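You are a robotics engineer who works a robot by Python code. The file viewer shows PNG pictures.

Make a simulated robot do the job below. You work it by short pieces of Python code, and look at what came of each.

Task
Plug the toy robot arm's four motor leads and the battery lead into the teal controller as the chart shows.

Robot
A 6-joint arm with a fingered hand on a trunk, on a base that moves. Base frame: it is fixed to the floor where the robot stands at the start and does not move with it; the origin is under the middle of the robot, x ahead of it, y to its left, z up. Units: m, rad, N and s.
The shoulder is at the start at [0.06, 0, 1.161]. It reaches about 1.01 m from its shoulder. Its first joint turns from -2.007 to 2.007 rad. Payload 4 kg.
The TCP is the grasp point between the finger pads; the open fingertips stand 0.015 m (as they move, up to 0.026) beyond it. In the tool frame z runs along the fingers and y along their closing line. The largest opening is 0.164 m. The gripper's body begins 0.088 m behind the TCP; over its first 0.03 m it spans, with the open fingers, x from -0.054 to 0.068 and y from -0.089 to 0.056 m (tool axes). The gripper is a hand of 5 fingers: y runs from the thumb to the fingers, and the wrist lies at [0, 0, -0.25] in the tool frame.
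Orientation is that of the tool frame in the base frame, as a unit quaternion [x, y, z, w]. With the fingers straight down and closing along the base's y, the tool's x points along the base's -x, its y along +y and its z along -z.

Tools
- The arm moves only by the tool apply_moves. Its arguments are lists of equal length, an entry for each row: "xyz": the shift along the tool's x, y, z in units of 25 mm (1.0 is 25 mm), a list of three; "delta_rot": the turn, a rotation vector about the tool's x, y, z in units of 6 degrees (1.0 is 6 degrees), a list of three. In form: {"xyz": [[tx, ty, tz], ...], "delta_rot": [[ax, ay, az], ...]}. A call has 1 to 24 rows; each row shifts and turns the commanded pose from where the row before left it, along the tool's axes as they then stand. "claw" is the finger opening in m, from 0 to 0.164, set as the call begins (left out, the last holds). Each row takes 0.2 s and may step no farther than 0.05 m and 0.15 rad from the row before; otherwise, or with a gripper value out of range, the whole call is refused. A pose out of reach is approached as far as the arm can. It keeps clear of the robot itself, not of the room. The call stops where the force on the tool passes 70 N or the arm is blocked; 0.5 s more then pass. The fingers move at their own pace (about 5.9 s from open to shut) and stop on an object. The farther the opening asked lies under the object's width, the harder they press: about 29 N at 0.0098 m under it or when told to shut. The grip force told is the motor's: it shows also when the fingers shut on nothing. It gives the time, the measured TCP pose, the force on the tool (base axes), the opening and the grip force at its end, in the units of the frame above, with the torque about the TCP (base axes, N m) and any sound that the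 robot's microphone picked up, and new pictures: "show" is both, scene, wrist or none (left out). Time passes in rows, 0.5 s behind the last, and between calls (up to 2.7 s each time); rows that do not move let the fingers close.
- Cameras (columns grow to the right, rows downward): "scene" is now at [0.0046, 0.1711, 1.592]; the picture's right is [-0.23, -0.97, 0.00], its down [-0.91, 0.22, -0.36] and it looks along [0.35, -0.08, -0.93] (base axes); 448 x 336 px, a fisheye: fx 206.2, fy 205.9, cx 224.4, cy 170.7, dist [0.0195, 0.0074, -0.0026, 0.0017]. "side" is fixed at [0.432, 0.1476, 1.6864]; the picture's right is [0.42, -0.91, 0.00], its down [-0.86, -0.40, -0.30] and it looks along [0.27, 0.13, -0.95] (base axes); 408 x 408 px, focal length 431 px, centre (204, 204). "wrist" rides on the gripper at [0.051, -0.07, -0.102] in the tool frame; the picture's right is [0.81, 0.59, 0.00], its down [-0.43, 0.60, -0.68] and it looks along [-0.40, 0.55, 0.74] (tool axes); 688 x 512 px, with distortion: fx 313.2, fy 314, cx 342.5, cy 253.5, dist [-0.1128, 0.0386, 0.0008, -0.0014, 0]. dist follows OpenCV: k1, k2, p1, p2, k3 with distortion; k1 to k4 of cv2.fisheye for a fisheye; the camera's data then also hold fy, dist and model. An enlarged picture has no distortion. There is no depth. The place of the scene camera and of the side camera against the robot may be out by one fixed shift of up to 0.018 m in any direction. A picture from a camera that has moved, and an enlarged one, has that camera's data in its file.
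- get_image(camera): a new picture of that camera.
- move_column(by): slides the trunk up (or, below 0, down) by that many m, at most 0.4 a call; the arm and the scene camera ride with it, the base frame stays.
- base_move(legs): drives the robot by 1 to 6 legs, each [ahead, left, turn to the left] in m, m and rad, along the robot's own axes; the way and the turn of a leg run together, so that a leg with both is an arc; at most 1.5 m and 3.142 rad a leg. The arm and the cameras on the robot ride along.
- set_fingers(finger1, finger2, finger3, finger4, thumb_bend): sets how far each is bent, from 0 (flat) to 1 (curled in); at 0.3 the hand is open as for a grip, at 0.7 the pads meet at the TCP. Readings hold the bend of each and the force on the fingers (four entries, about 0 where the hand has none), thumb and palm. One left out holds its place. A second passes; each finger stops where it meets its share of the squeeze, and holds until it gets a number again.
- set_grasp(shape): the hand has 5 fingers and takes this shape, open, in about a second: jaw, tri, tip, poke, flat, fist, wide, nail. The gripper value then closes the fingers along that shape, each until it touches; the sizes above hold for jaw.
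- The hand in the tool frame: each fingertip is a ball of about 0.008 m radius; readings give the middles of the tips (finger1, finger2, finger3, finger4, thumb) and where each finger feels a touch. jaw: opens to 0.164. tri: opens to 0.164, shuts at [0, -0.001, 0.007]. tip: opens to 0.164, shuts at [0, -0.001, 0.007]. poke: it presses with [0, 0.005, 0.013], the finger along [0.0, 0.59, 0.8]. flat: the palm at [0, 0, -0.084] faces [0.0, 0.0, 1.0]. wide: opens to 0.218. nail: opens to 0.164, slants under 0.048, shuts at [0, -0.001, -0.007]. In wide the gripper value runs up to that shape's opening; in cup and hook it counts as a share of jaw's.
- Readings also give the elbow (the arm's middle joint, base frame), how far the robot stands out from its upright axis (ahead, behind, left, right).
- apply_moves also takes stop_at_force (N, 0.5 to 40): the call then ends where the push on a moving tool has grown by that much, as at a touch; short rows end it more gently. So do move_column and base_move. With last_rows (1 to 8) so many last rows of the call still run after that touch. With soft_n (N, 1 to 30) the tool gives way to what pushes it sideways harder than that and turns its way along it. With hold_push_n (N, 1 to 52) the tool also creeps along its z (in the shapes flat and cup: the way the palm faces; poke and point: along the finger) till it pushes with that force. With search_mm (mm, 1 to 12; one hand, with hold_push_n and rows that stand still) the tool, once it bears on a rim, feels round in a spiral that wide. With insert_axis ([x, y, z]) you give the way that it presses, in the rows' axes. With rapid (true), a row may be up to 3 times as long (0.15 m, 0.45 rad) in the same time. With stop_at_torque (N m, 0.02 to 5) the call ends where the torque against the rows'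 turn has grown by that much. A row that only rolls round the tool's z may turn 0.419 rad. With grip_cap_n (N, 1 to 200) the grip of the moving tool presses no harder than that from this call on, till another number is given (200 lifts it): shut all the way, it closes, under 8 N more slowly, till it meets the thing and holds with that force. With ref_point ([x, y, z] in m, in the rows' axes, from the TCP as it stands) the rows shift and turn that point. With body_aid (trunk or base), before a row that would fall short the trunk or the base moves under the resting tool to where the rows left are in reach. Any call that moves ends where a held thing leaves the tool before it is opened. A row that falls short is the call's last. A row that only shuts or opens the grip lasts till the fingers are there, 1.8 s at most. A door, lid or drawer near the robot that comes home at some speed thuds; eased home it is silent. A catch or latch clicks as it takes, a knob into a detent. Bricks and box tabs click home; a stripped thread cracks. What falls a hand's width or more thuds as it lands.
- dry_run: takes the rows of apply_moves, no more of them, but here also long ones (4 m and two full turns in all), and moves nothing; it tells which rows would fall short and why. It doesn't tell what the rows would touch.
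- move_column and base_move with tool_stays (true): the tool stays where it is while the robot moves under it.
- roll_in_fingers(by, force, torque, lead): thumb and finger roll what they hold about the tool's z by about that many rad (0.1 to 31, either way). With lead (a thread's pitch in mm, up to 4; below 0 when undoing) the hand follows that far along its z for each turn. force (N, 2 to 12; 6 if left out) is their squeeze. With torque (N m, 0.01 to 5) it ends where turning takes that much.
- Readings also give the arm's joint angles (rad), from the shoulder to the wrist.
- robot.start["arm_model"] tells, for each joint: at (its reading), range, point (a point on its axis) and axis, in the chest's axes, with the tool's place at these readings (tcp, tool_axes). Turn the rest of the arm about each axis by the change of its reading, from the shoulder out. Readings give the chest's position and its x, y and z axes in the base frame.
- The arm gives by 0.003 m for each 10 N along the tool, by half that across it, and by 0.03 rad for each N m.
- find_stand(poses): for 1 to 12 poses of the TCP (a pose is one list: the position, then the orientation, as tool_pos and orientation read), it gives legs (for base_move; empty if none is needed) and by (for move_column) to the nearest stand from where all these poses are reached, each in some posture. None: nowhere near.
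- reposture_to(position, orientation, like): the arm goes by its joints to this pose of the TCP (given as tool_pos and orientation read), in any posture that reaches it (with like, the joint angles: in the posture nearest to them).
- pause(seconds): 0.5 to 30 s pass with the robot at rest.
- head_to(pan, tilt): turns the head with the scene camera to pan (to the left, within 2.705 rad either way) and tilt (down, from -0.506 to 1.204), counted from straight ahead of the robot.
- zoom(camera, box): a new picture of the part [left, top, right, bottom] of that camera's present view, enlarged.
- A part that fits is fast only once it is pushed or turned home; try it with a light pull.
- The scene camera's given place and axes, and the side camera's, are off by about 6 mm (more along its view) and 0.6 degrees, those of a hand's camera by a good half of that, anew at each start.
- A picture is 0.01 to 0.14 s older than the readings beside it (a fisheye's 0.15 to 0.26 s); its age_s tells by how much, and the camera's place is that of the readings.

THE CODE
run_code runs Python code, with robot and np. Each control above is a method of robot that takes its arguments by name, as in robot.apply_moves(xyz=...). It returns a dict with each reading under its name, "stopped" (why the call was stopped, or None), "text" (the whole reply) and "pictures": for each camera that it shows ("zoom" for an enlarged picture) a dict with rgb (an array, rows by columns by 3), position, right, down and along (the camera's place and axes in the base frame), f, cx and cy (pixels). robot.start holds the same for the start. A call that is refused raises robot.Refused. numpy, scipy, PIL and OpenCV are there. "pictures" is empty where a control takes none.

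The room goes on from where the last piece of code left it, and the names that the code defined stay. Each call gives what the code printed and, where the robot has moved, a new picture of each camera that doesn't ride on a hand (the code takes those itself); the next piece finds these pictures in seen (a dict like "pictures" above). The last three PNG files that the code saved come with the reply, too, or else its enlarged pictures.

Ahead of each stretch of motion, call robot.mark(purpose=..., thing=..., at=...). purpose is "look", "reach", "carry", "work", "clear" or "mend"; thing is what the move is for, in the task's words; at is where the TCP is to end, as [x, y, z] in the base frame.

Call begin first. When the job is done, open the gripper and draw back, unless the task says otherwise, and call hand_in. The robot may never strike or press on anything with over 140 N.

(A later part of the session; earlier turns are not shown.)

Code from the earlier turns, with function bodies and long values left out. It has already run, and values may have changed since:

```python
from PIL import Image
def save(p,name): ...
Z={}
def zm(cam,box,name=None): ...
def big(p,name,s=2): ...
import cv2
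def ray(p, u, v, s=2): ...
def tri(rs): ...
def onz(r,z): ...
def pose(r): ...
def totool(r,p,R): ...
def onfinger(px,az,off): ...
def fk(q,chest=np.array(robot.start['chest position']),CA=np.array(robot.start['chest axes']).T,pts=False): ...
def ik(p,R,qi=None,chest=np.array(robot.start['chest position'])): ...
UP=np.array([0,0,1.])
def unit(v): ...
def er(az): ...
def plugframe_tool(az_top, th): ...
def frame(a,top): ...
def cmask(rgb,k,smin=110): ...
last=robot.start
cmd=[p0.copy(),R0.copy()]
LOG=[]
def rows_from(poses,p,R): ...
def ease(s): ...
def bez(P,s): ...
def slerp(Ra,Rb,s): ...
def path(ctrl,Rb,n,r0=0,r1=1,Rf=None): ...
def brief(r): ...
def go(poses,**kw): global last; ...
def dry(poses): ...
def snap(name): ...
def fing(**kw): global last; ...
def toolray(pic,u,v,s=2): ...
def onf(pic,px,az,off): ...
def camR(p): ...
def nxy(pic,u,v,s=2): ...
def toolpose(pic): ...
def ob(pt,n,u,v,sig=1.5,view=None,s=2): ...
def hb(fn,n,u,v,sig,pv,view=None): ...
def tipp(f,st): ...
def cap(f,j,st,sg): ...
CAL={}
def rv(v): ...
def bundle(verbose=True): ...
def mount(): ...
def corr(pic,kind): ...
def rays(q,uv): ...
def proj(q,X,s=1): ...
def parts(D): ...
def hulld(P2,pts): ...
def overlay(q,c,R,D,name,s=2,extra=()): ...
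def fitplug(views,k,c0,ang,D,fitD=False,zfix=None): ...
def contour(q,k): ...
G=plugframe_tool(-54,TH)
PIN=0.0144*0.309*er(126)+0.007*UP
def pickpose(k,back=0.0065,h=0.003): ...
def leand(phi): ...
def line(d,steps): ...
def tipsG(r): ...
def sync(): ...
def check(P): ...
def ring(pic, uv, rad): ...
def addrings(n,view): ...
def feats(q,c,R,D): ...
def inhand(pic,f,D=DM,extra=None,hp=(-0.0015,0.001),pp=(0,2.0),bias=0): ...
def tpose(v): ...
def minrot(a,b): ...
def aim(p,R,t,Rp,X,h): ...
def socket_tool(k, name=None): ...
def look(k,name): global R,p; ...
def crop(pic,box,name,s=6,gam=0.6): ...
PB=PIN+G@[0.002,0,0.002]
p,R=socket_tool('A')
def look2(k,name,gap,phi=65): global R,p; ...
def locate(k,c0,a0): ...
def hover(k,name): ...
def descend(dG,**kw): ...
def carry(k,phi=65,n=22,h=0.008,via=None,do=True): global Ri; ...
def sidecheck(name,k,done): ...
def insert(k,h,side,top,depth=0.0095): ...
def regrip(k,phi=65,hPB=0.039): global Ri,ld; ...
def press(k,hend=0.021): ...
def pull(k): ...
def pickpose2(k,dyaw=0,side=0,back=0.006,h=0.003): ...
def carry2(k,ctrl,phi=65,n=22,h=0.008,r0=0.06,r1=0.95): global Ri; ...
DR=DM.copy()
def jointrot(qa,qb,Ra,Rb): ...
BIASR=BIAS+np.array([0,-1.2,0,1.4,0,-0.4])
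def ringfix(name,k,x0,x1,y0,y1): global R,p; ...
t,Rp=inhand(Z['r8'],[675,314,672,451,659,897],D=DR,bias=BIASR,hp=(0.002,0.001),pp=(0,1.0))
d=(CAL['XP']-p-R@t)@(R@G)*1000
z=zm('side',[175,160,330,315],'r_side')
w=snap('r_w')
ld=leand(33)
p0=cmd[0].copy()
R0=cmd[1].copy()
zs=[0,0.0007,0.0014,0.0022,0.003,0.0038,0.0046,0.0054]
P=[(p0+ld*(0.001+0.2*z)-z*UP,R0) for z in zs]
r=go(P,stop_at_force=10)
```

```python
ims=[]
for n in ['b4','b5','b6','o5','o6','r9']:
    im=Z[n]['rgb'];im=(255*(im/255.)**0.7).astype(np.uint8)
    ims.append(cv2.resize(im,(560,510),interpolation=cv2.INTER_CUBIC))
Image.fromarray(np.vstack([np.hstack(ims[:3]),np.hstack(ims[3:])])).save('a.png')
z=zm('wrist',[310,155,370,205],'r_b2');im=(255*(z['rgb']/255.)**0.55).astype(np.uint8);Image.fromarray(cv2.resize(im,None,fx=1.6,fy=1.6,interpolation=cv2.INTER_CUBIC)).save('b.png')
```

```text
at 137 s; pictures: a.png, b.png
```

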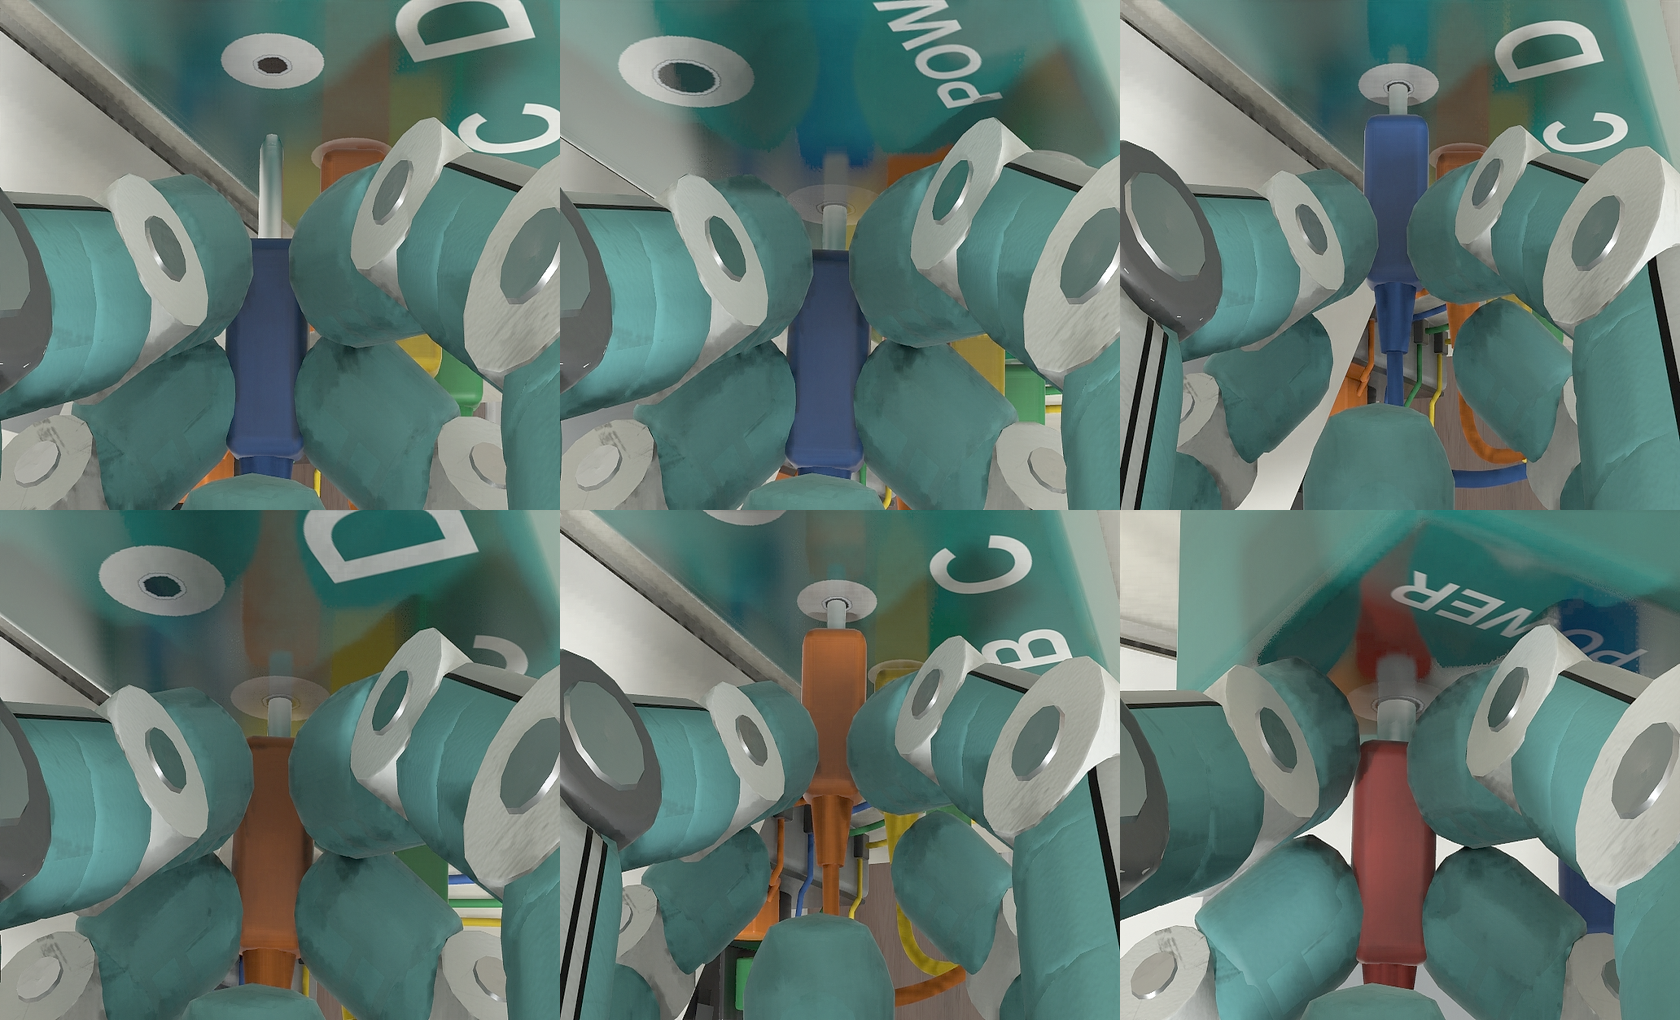

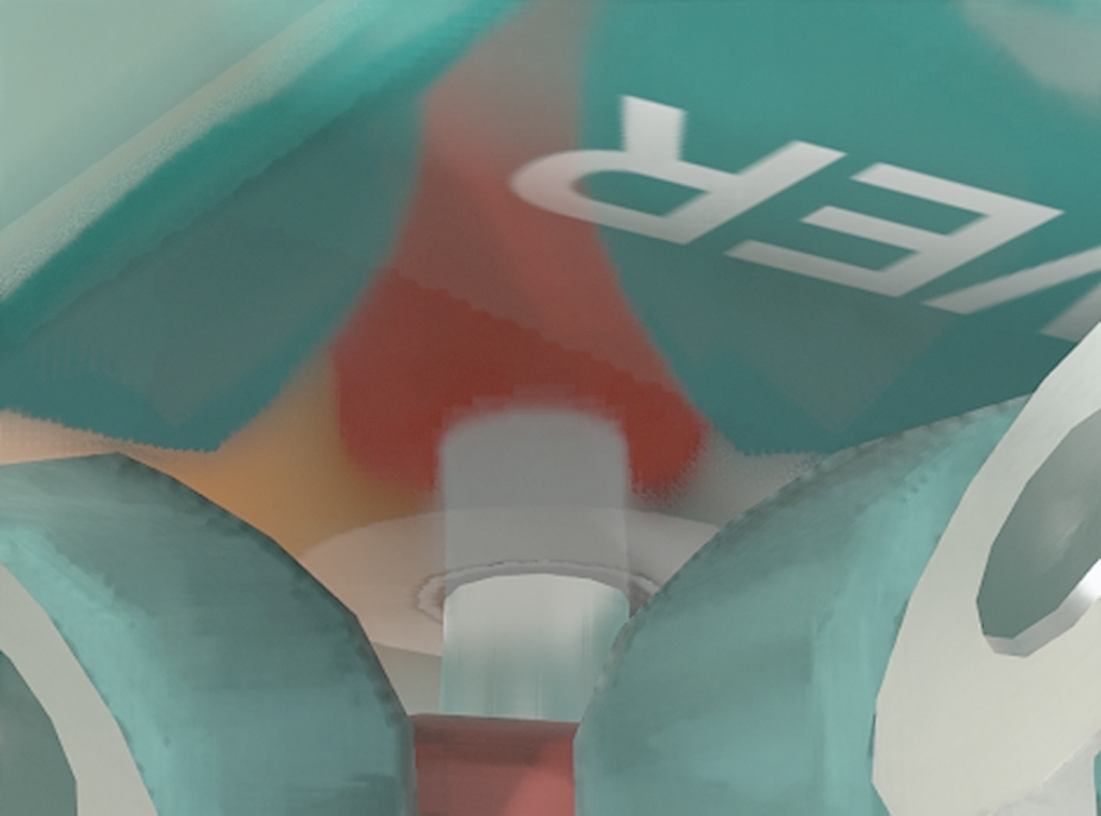

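```python
for r_ in LOG[:-32]:
    print(round(r_['clock'],1),np.round(r_['tool_pos'],4),r_['force'],r_.get('finger forces',r_.get('finger_forces')),r_.get('bend'),r_['gripper_force'],(r_['stopped'] or '')[:45],[l for l in r_['text'].split('\n') if 'heard' in l or 'squeeze' in l or 'stop' in l[:0]])
print(tipsG(last))
print((np.array([[0.0026, 0.006, 0.0022],[-0.0058, -0.0024, 0.0014]])-PIN)@G*1000)
import linecache
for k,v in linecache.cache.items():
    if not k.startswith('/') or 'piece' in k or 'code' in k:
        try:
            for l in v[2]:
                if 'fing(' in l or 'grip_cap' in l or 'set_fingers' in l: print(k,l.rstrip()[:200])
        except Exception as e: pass
```

```text
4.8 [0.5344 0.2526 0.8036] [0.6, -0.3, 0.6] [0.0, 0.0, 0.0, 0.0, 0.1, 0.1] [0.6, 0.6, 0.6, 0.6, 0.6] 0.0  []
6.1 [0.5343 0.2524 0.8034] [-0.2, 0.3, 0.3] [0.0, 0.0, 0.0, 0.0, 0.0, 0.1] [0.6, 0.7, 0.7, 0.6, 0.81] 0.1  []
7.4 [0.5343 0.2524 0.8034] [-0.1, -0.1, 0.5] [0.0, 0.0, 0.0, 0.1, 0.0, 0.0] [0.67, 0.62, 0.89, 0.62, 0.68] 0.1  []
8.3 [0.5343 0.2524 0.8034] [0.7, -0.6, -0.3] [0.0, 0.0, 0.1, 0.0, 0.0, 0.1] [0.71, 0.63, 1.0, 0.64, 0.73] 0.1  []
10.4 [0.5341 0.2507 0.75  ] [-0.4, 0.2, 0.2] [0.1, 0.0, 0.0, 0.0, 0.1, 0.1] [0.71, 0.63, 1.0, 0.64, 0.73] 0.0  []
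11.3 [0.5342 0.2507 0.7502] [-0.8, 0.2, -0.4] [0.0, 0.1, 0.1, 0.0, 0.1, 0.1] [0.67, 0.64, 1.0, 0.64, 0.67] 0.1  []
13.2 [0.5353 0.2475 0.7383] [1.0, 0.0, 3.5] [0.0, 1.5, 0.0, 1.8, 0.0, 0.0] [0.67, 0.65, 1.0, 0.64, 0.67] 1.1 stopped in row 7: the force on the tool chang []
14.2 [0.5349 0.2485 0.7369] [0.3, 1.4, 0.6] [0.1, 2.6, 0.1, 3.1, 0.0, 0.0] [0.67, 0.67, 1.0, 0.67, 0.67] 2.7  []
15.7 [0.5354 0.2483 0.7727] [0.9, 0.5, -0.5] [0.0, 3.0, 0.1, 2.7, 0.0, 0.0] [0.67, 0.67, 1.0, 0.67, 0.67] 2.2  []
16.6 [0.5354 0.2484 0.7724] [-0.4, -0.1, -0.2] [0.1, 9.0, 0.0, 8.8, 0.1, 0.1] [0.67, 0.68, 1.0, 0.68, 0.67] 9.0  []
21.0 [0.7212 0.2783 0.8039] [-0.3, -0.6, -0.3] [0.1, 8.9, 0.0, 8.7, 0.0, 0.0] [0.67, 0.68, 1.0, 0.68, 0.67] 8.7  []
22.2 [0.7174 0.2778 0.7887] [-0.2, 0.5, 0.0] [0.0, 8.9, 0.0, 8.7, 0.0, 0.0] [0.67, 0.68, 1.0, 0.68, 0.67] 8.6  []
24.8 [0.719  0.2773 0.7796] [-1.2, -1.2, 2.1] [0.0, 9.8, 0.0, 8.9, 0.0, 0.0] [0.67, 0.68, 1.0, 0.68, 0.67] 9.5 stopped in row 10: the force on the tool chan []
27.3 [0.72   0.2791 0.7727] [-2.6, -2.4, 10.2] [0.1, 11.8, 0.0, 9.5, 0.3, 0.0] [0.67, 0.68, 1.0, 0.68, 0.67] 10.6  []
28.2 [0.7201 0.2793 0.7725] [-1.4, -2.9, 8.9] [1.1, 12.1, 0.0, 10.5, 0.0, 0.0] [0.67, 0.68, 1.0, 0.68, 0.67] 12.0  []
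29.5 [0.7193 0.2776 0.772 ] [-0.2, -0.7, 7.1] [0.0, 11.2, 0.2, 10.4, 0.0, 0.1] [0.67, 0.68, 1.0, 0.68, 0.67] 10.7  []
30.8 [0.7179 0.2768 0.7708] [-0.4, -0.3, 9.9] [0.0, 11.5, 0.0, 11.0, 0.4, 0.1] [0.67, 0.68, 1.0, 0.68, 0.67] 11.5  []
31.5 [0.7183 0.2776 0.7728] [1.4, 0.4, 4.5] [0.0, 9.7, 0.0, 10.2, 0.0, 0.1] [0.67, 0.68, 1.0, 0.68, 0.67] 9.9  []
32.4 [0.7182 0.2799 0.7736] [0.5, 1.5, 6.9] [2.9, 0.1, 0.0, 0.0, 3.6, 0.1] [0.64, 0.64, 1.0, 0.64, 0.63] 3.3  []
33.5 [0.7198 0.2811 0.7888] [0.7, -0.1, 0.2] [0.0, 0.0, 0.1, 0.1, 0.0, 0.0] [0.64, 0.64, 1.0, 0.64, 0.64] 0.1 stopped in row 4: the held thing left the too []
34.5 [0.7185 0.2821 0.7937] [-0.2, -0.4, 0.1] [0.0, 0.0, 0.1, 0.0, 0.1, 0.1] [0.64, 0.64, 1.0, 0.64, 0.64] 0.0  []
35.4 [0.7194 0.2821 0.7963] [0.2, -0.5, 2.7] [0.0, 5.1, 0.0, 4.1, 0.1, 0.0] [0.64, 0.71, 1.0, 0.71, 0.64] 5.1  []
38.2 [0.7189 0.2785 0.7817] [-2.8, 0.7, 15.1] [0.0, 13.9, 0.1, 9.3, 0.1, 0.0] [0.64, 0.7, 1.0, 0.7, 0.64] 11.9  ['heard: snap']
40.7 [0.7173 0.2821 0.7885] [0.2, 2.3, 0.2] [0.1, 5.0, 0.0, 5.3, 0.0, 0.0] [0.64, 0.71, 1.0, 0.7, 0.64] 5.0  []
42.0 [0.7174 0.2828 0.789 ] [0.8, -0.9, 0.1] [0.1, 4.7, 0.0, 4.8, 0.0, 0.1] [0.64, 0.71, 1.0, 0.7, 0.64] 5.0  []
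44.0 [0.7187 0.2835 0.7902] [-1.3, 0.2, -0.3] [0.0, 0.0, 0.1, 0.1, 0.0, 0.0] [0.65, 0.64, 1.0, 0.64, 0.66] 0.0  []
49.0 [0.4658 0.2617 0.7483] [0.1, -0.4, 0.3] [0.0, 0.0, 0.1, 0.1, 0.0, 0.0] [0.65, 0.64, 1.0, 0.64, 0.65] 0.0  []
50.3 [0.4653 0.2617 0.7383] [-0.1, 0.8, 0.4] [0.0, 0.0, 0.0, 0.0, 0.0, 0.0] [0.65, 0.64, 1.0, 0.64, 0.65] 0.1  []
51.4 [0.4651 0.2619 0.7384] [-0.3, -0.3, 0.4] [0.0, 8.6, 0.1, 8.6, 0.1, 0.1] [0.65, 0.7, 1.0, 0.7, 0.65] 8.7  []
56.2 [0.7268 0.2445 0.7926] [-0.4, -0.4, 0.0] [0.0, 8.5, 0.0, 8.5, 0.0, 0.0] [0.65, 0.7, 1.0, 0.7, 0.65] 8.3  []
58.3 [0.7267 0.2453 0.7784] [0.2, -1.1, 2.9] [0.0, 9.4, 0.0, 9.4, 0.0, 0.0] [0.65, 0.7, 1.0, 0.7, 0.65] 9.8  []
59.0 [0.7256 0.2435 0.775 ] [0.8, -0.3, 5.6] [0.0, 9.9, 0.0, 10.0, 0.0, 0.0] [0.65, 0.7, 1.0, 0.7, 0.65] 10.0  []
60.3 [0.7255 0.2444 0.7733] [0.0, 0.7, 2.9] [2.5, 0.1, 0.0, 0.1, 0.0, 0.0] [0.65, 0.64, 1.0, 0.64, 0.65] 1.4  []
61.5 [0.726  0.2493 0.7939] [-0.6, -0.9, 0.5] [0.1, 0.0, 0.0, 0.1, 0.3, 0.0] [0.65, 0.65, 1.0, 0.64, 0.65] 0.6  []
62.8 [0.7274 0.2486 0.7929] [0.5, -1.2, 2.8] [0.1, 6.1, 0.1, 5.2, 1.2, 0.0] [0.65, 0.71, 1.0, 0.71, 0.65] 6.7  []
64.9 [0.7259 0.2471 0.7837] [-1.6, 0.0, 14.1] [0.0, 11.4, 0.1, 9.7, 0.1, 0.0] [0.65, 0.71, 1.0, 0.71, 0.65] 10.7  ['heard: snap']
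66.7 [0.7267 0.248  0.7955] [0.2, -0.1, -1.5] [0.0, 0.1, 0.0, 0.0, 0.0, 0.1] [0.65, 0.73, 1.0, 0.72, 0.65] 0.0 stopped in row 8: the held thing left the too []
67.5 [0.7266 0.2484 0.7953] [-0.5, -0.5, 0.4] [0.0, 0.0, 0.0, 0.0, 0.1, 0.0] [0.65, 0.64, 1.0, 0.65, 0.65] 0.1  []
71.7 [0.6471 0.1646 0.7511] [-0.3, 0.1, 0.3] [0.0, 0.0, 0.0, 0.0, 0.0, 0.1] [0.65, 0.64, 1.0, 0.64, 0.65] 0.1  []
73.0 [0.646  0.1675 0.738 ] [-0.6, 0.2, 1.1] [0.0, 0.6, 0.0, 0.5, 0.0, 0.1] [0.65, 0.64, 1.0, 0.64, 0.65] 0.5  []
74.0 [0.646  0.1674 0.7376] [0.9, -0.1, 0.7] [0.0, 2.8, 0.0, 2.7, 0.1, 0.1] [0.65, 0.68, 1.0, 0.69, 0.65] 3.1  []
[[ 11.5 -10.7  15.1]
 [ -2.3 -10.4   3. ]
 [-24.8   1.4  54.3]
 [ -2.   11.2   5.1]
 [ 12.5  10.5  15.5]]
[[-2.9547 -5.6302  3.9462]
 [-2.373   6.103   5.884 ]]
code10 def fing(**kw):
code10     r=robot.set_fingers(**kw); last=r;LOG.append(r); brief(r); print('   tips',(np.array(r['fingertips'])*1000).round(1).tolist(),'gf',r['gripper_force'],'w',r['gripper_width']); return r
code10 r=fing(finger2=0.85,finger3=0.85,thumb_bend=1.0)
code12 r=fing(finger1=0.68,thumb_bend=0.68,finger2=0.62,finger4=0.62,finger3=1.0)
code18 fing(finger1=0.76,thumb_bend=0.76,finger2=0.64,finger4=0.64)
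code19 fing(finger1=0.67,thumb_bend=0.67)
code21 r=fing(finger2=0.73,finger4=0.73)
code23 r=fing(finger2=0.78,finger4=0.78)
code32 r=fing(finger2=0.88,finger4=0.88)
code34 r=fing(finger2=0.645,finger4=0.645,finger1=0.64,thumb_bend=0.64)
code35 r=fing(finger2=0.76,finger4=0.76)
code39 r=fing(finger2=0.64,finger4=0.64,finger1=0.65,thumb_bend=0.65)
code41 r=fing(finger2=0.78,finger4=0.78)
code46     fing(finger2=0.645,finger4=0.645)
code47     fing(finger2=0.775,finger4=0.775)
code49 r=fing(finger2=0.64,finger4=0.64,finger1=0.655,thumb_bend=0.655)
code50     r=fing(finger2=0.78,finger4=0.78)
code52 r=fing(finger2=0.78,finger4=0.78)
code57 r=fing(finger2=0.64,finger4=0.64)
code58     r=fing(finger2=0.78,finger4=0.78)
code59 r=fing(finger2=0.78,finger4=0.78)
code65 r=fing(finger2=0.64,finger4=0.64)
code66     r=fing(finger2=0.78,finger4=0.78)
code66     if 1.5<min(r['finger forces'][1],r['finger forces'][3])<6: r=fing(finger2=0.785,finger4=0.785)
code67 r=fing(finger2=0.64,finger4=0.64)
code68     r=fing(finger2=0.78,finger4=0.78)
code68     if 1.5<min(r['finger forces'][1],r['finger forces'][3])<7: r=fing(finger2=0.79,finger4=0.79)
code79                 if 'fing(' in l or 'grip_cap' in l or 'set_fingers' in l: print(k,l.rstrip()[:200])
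at 137 s; pictures: none, as the robot has not moved
```

```python
ims=[]
for n in ['w9','w10','w11','w12','w13','w14','w15','w16']:
    im=Z[n]['rgb'];im=(255*(im/255.)**0.7).astype(np.uint8);print(n,im.shape,Z[n]['f'],np.round(Z[n]['position'],4))
    ims.append(cv2.resize(im,(480,440),interpolation=cv2.INTER_CUBIC))
Image.fromarray(np.vstack([np.hstack(ims[:4]),np.hstack(ims[4:])])).save('a.png')
z=zm('side',[255,180,355,250],'r_side2');im=(255*(z['rgb']/255.)**0.7).astype(np.uint8);Image.fromarray(cv2.resize(im,None,fx=3,fy=3,interpolation=cv2.INTER_CUBIC)).save('b.png')
z=zm('scene',[185,72,245,112],'r_scene2');im=(255*(z['rgb']/255.)**0.8).astype(np.uint8);Image.fromarray(cv2.resize(im,None,fx=3,fy=3,interpolation=cv2.INTER_CUBIC)).save('c.png')
```

```text
w9 (510, 688, 3) 1254.6 [0.695  0.1485 0.8014]
w10 (510, 688, 3) 1254.6 [0.694  0.1506 0.7924]
w11 (510, 688, 3) 1254.6 [0.6936 0.1502 0.7927]
w12 (510, 688, 3) 1254.6 [0.694  0.1475 0.7921]
w13 (510, 688, 3) 977.7 [0.6916 0.1534 0.81  ]
w14 (510, 688, 3) 977.7 [0.6931 0.1543 0.8167]
w15 (510, 688, 3) 977.7 [0.6931 0.1527 0.8025]
w16 (510, 688, 3) 977.7 [0.6914 0.1543 0.8106]
at 137 s; pictures: a.png, b.png, c.png
```

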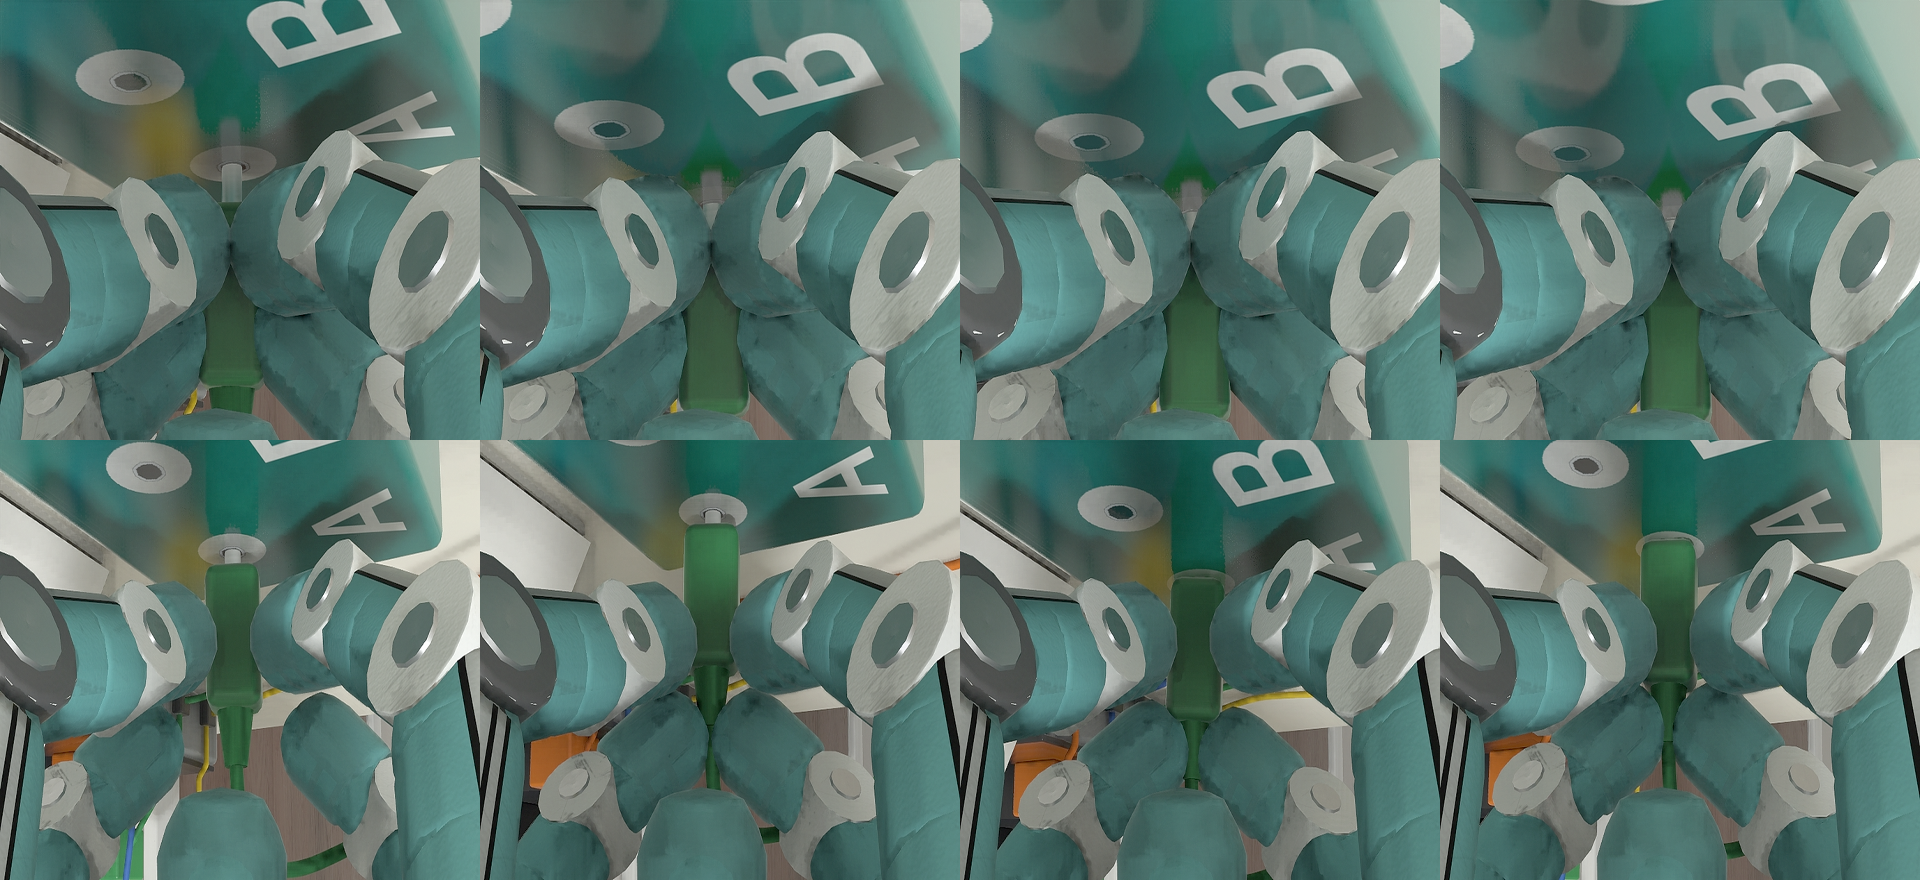

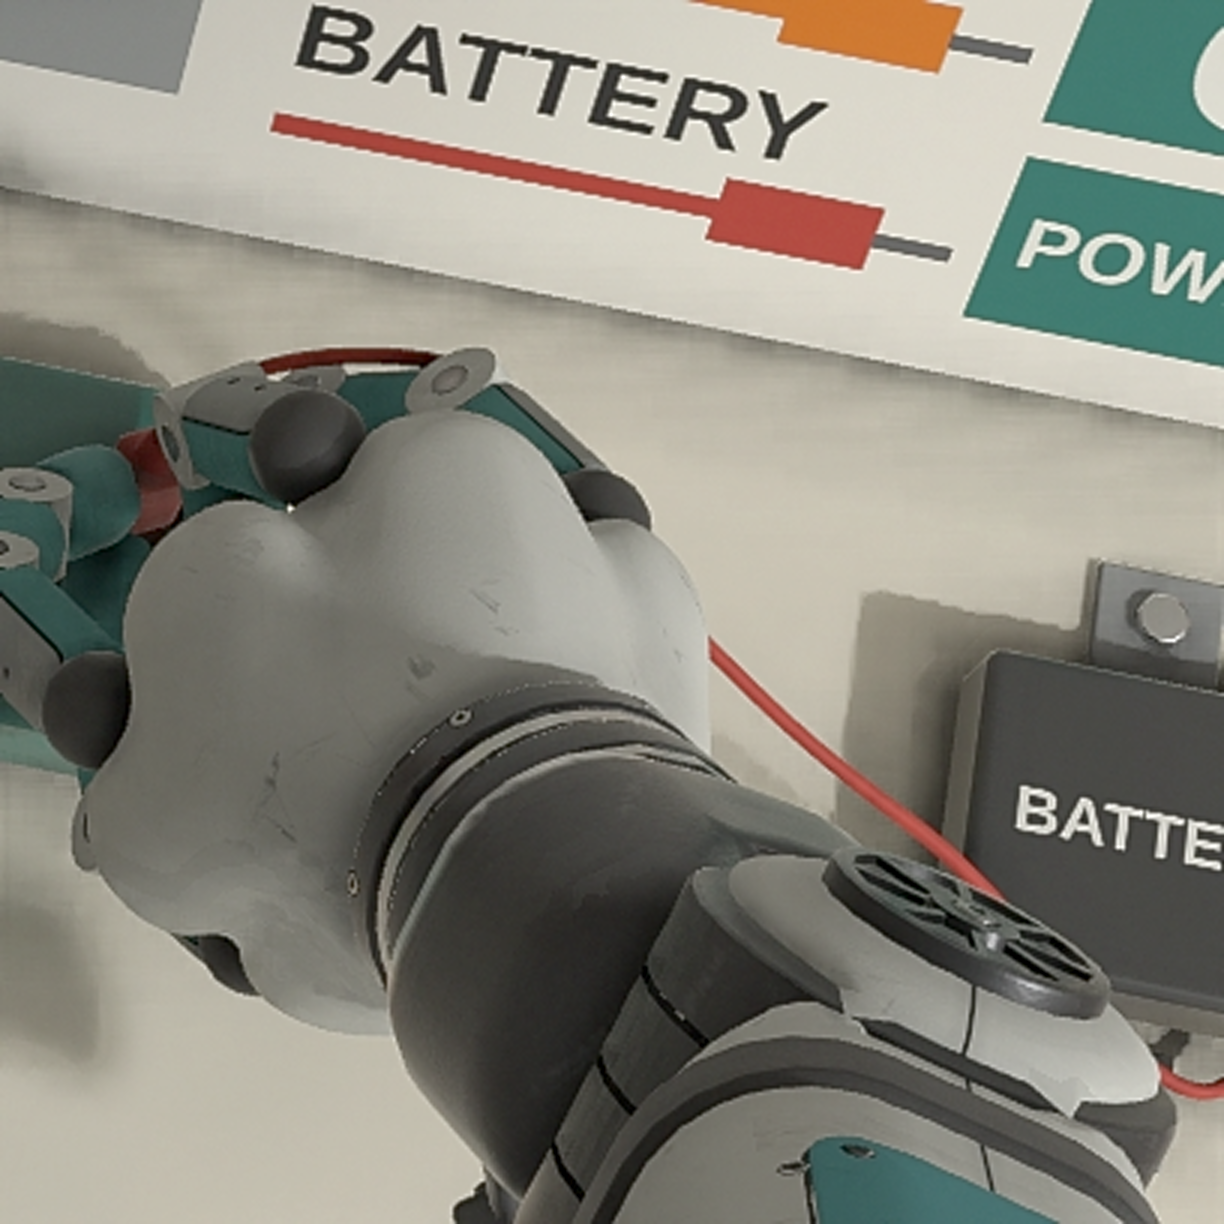

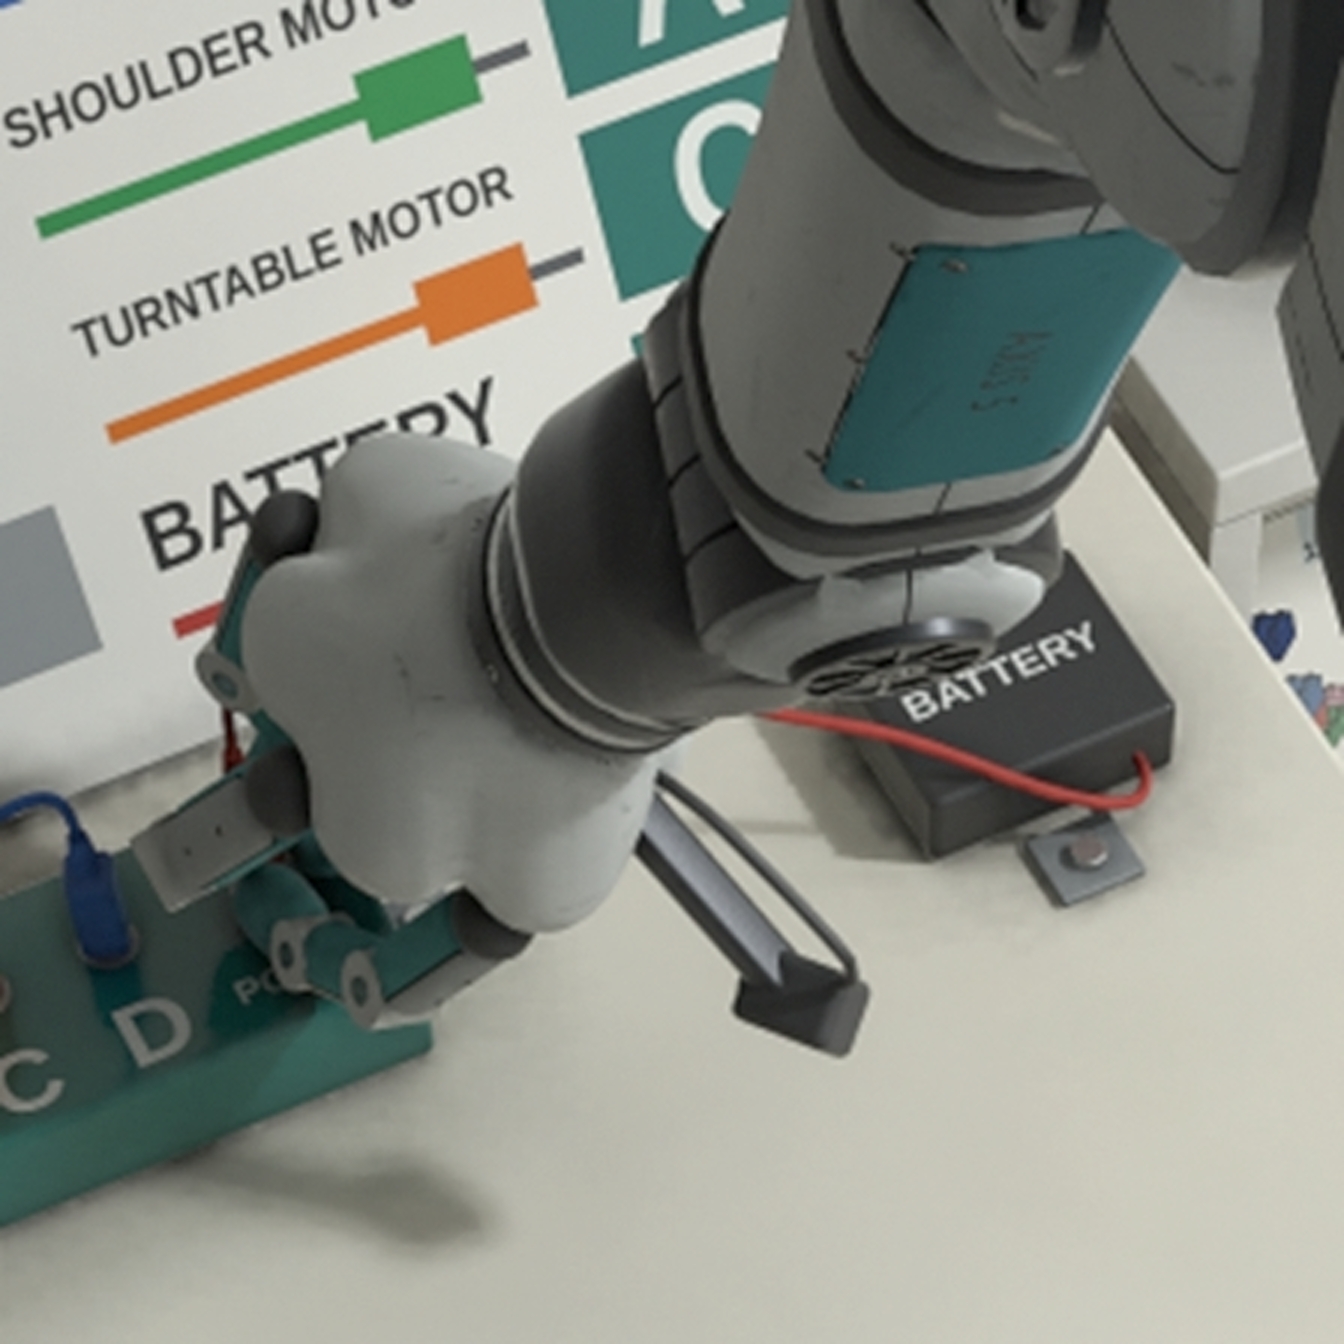

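```python
p0=cmd[0].copy();R0=cmd[1].copy()
zs=[0.0008,0.0016,0.0024,0.003,0.003,0.001,-0.001]
P=[(p0+ld*(0.15*z)-z*UP,R0) for z in zs]
robot.mark(purpose='work',thing='red battery plug into socket POWER',at=P[-1][0].tolist())
r=go(P)
print([l for l in r['text'].split('\n') if 'heard' in l])
look2('P','r_c',0.0035,phi=33)
```

```text
t 138.4 stop None p [0.7503, 0.1451, 0.775] F [-0.2, -0.8, 5.0] T [-0.04, -0.02, -0.03] ff [0.1, 10.3, 0.0, 11.2, 0.5, 0.0] bend [0.65, 0.7, 1.0, 0.71, 0.65]
   ['touch: [-, [0.0032, 0.0064, 0.0021], -, [-0.0061, -0.0026, 0.0018], [0.0025, -0.0111, 0.01]]', "joints allow a turn about the tool's z of: [5.76, -0.175]"]
   err mm [ 1.7392 -0.1103  1.7   ] deg [0.2363 0.306  0.1452]
[]
rings [] shift [0. 0. 0.] res []
PB rel socket [-19.3979  -0.4961  -3.5057]
at 138 s; pictures: scene, side, a.png
```

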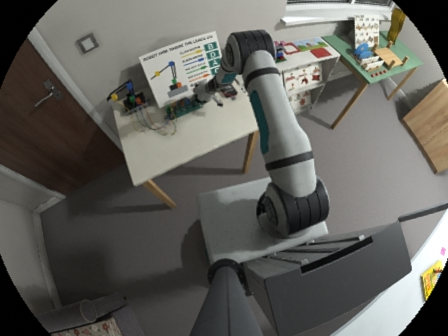

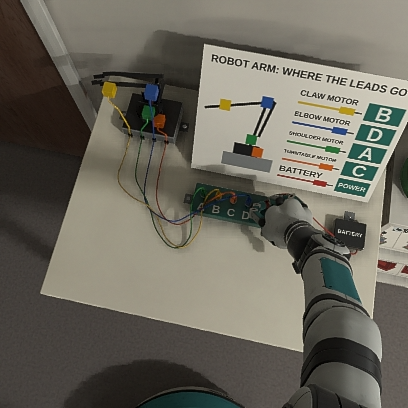

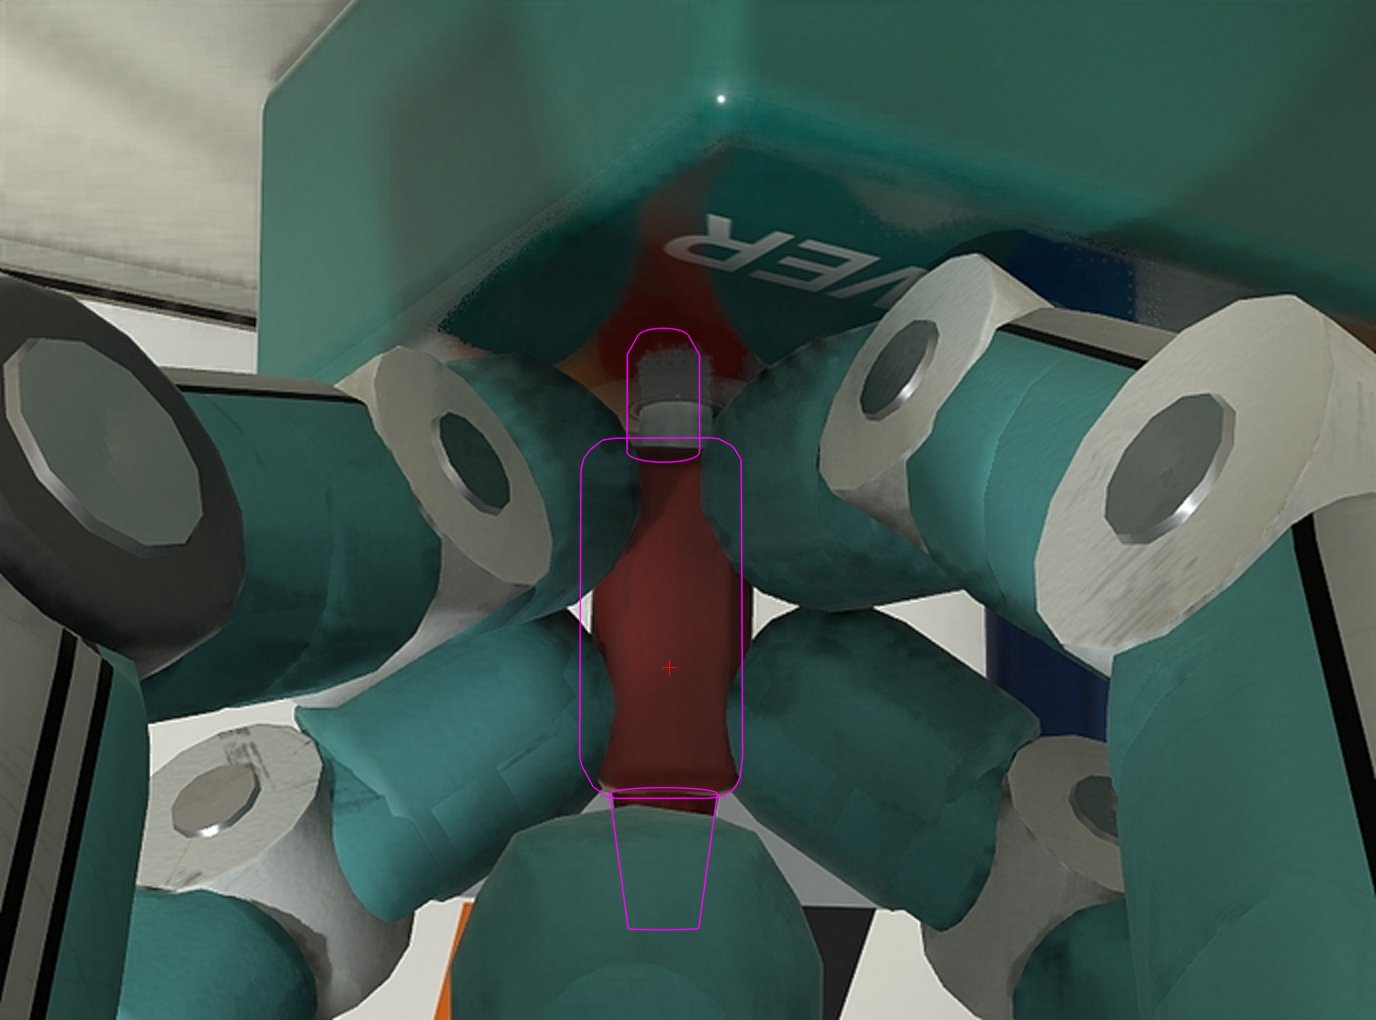

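```python
regrip('r',33,0.037)
look2('P','r_d',0.004,phi=33)
z=zm('side',[255,180,355,250],'r_side3');im=(255*(z['rgb']/255.)**0.7).astype(np.uint8);Image.fromarray(cv2.resize(im,None,fx=2,fy=2,interpolation=cv2.INTER_CUBIC)).save('b.png')
print(last['joint angles'],tipsG(last))
```

```text
t 139.7 stop None p [0.75, 0.1457, 0.7738] F [-1.6, -3.3, 2.8] T [-0.06, 0.03, -0.03] ff [1.6, 0.0, 0.1, 0.1, 4.0, 0.1] bend [0.65, 0.64, 1.0, 0.65, 0.67]
   ['mean force: [-0.9, -1.65, 2.39]', 'touch: [[0.022, -0.0129, 0.0124], -, -, -, [0.001, -0.0114, 0.0111]]']
   tips [[17.7, -5.9, 6.9], [14.2, 18.8, 1.8], [11.4, -18.0, -46.9], [-21.0, -8.4, 0.9], [0.2, -16.1, 6.3]] gf 2.6 w 0.0056
t 141.0 stop None p [0.7501, 0.1458, 0.7902] F [-2.2, -2.7, -3.0] T [0.06, -0.02, -0.06] ff [0.0, 0.0, 0.0, 0.0, 1.7, 0.0] bend [0.65, 0.64, 1.0, 0.65, 0.66]
   ['touch: [-, -, -, -, [-0.0012, -0.011, 0.0104]]', "joints allow a turn about the tool's z of: [5.76, -0.175]"]
   err mm [ 0.2637 -0.4163 -0.8448] deg [ 0.3024 -0.208  -0.3484]
rings [] shift [0. 0. 0.] res []
PB rel socket [-34.4146  -0.1416  -1.7799]
[-0.051, 1.051, 0.0, 1.524, 1.557, 0.457, -2.796] [[ 11.8 -10.8  14.5]
 [ -2.9 -19.9  -0. ]
 [-24.8   1.4  54.3]
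 [ -0.8  20.2   1.3]
 [ 10.7   9.   13.5]]
at 141 s; pictures: scene, side, a.png, b.png
```

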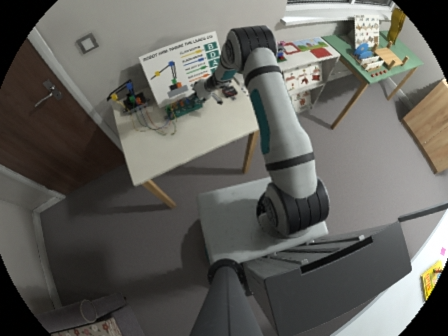

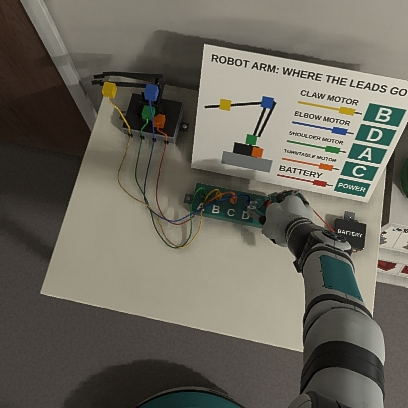

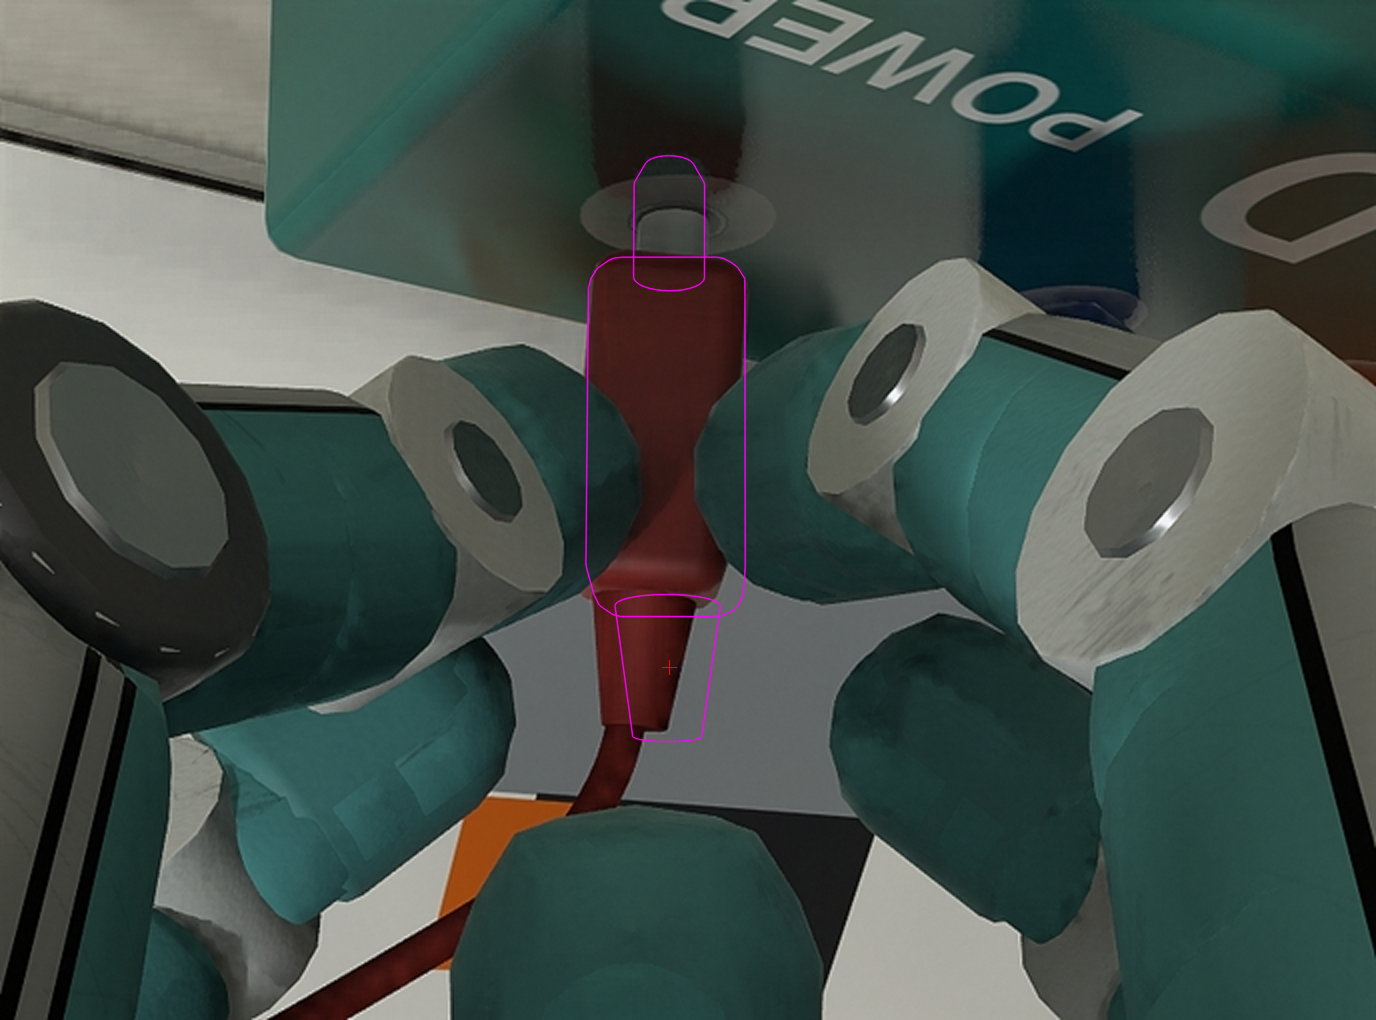

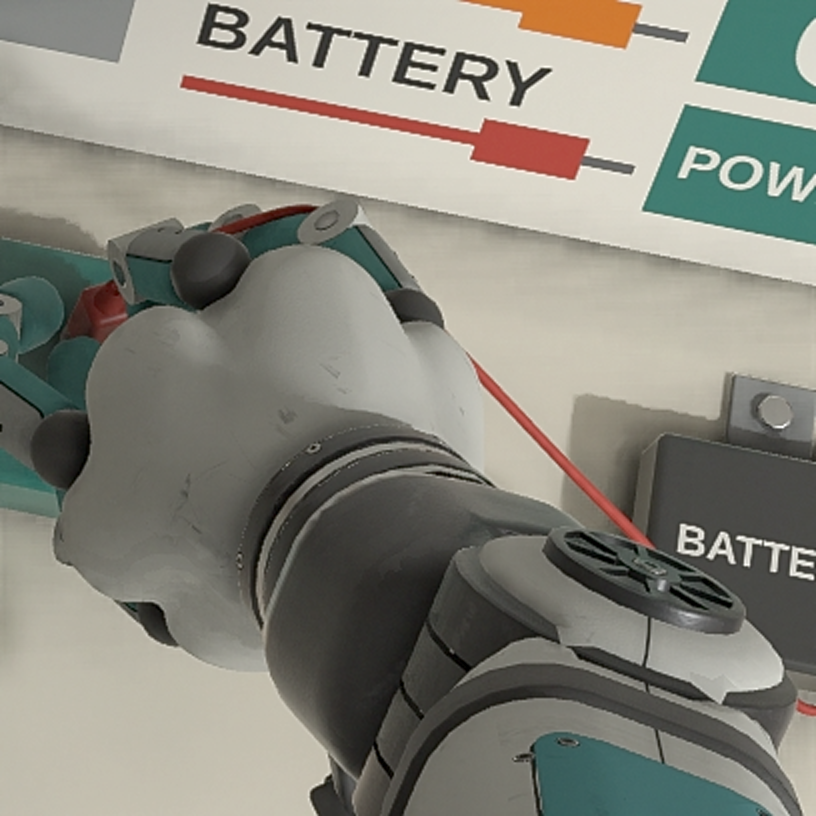

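```python
robot.mark(purpose='work',thing='red battery plug: press home in socket POWER',at=(cmd[0]-0.012*UP).tolist())
r=fing(finger2=0.775,finger4=0.775)
look2('P','r_e',0.004,phi=33)
z=zm('side',[255,180,355,250],'r_side4');im=(255*(z['rgb']/255.)**0.7).astype(np.uint8);Image.fromarray(cv2.resize(im,None,fx=2,fy=2,interpolation=cv2.INTER_CUBIC)).save('b.png')
print(tipsG(last),(PB-PIN)@G*1000)
print(r['touch'],p,cmd[0])
```

```text
t 142.2 stop None p [0.7504, 0.1472, 0.7908] F [-0.4, -0.7, 2.7] T [0.07, 0.01, 0.0] ff [0.2, 7.4, 0.0, 7.1, 0.2, 0.1] bend [0.66, 0.71, 1.0, 0.71, 0.65]
   ['mean force: [-0.31, -1.42, 0.34]', 'touch: [-, [0.0016, 0.0036, 0.0054], -, [-0.0031, 0.0008, 0.0056], -]']
   tips [[17.2, -5.1, 4.6], [4.8, 6.1, 3.6], [11.4, -18.0, -46.9], [-6.6, -3.6, 3.3], [-0.3, -19.4, 7.3]] gf 8.0 w 0.0067
rings [] shift [0. 0. 0.] res []
PB rel socket [-36.4618   0.8983  -2.7915]
[[ 10.2 -10.9  15.9]
 [ -1.1  -7.5   4. ]
 [-24.8   1.4  54.3]
 [ -0.6   7.5   5. ]
 [ 13.1  11.6  15.1]] [ 2. -0.  2.]
[None, [0.0016, 0.0036, 0.0054], None, [-0.0031, 0.0008, 0.0056], None] [0.7515 0.1467 0.7905] [0.7498 0.1462 0.791 ]
at 142 s; pictures: scene, side, a.png, b.png
```

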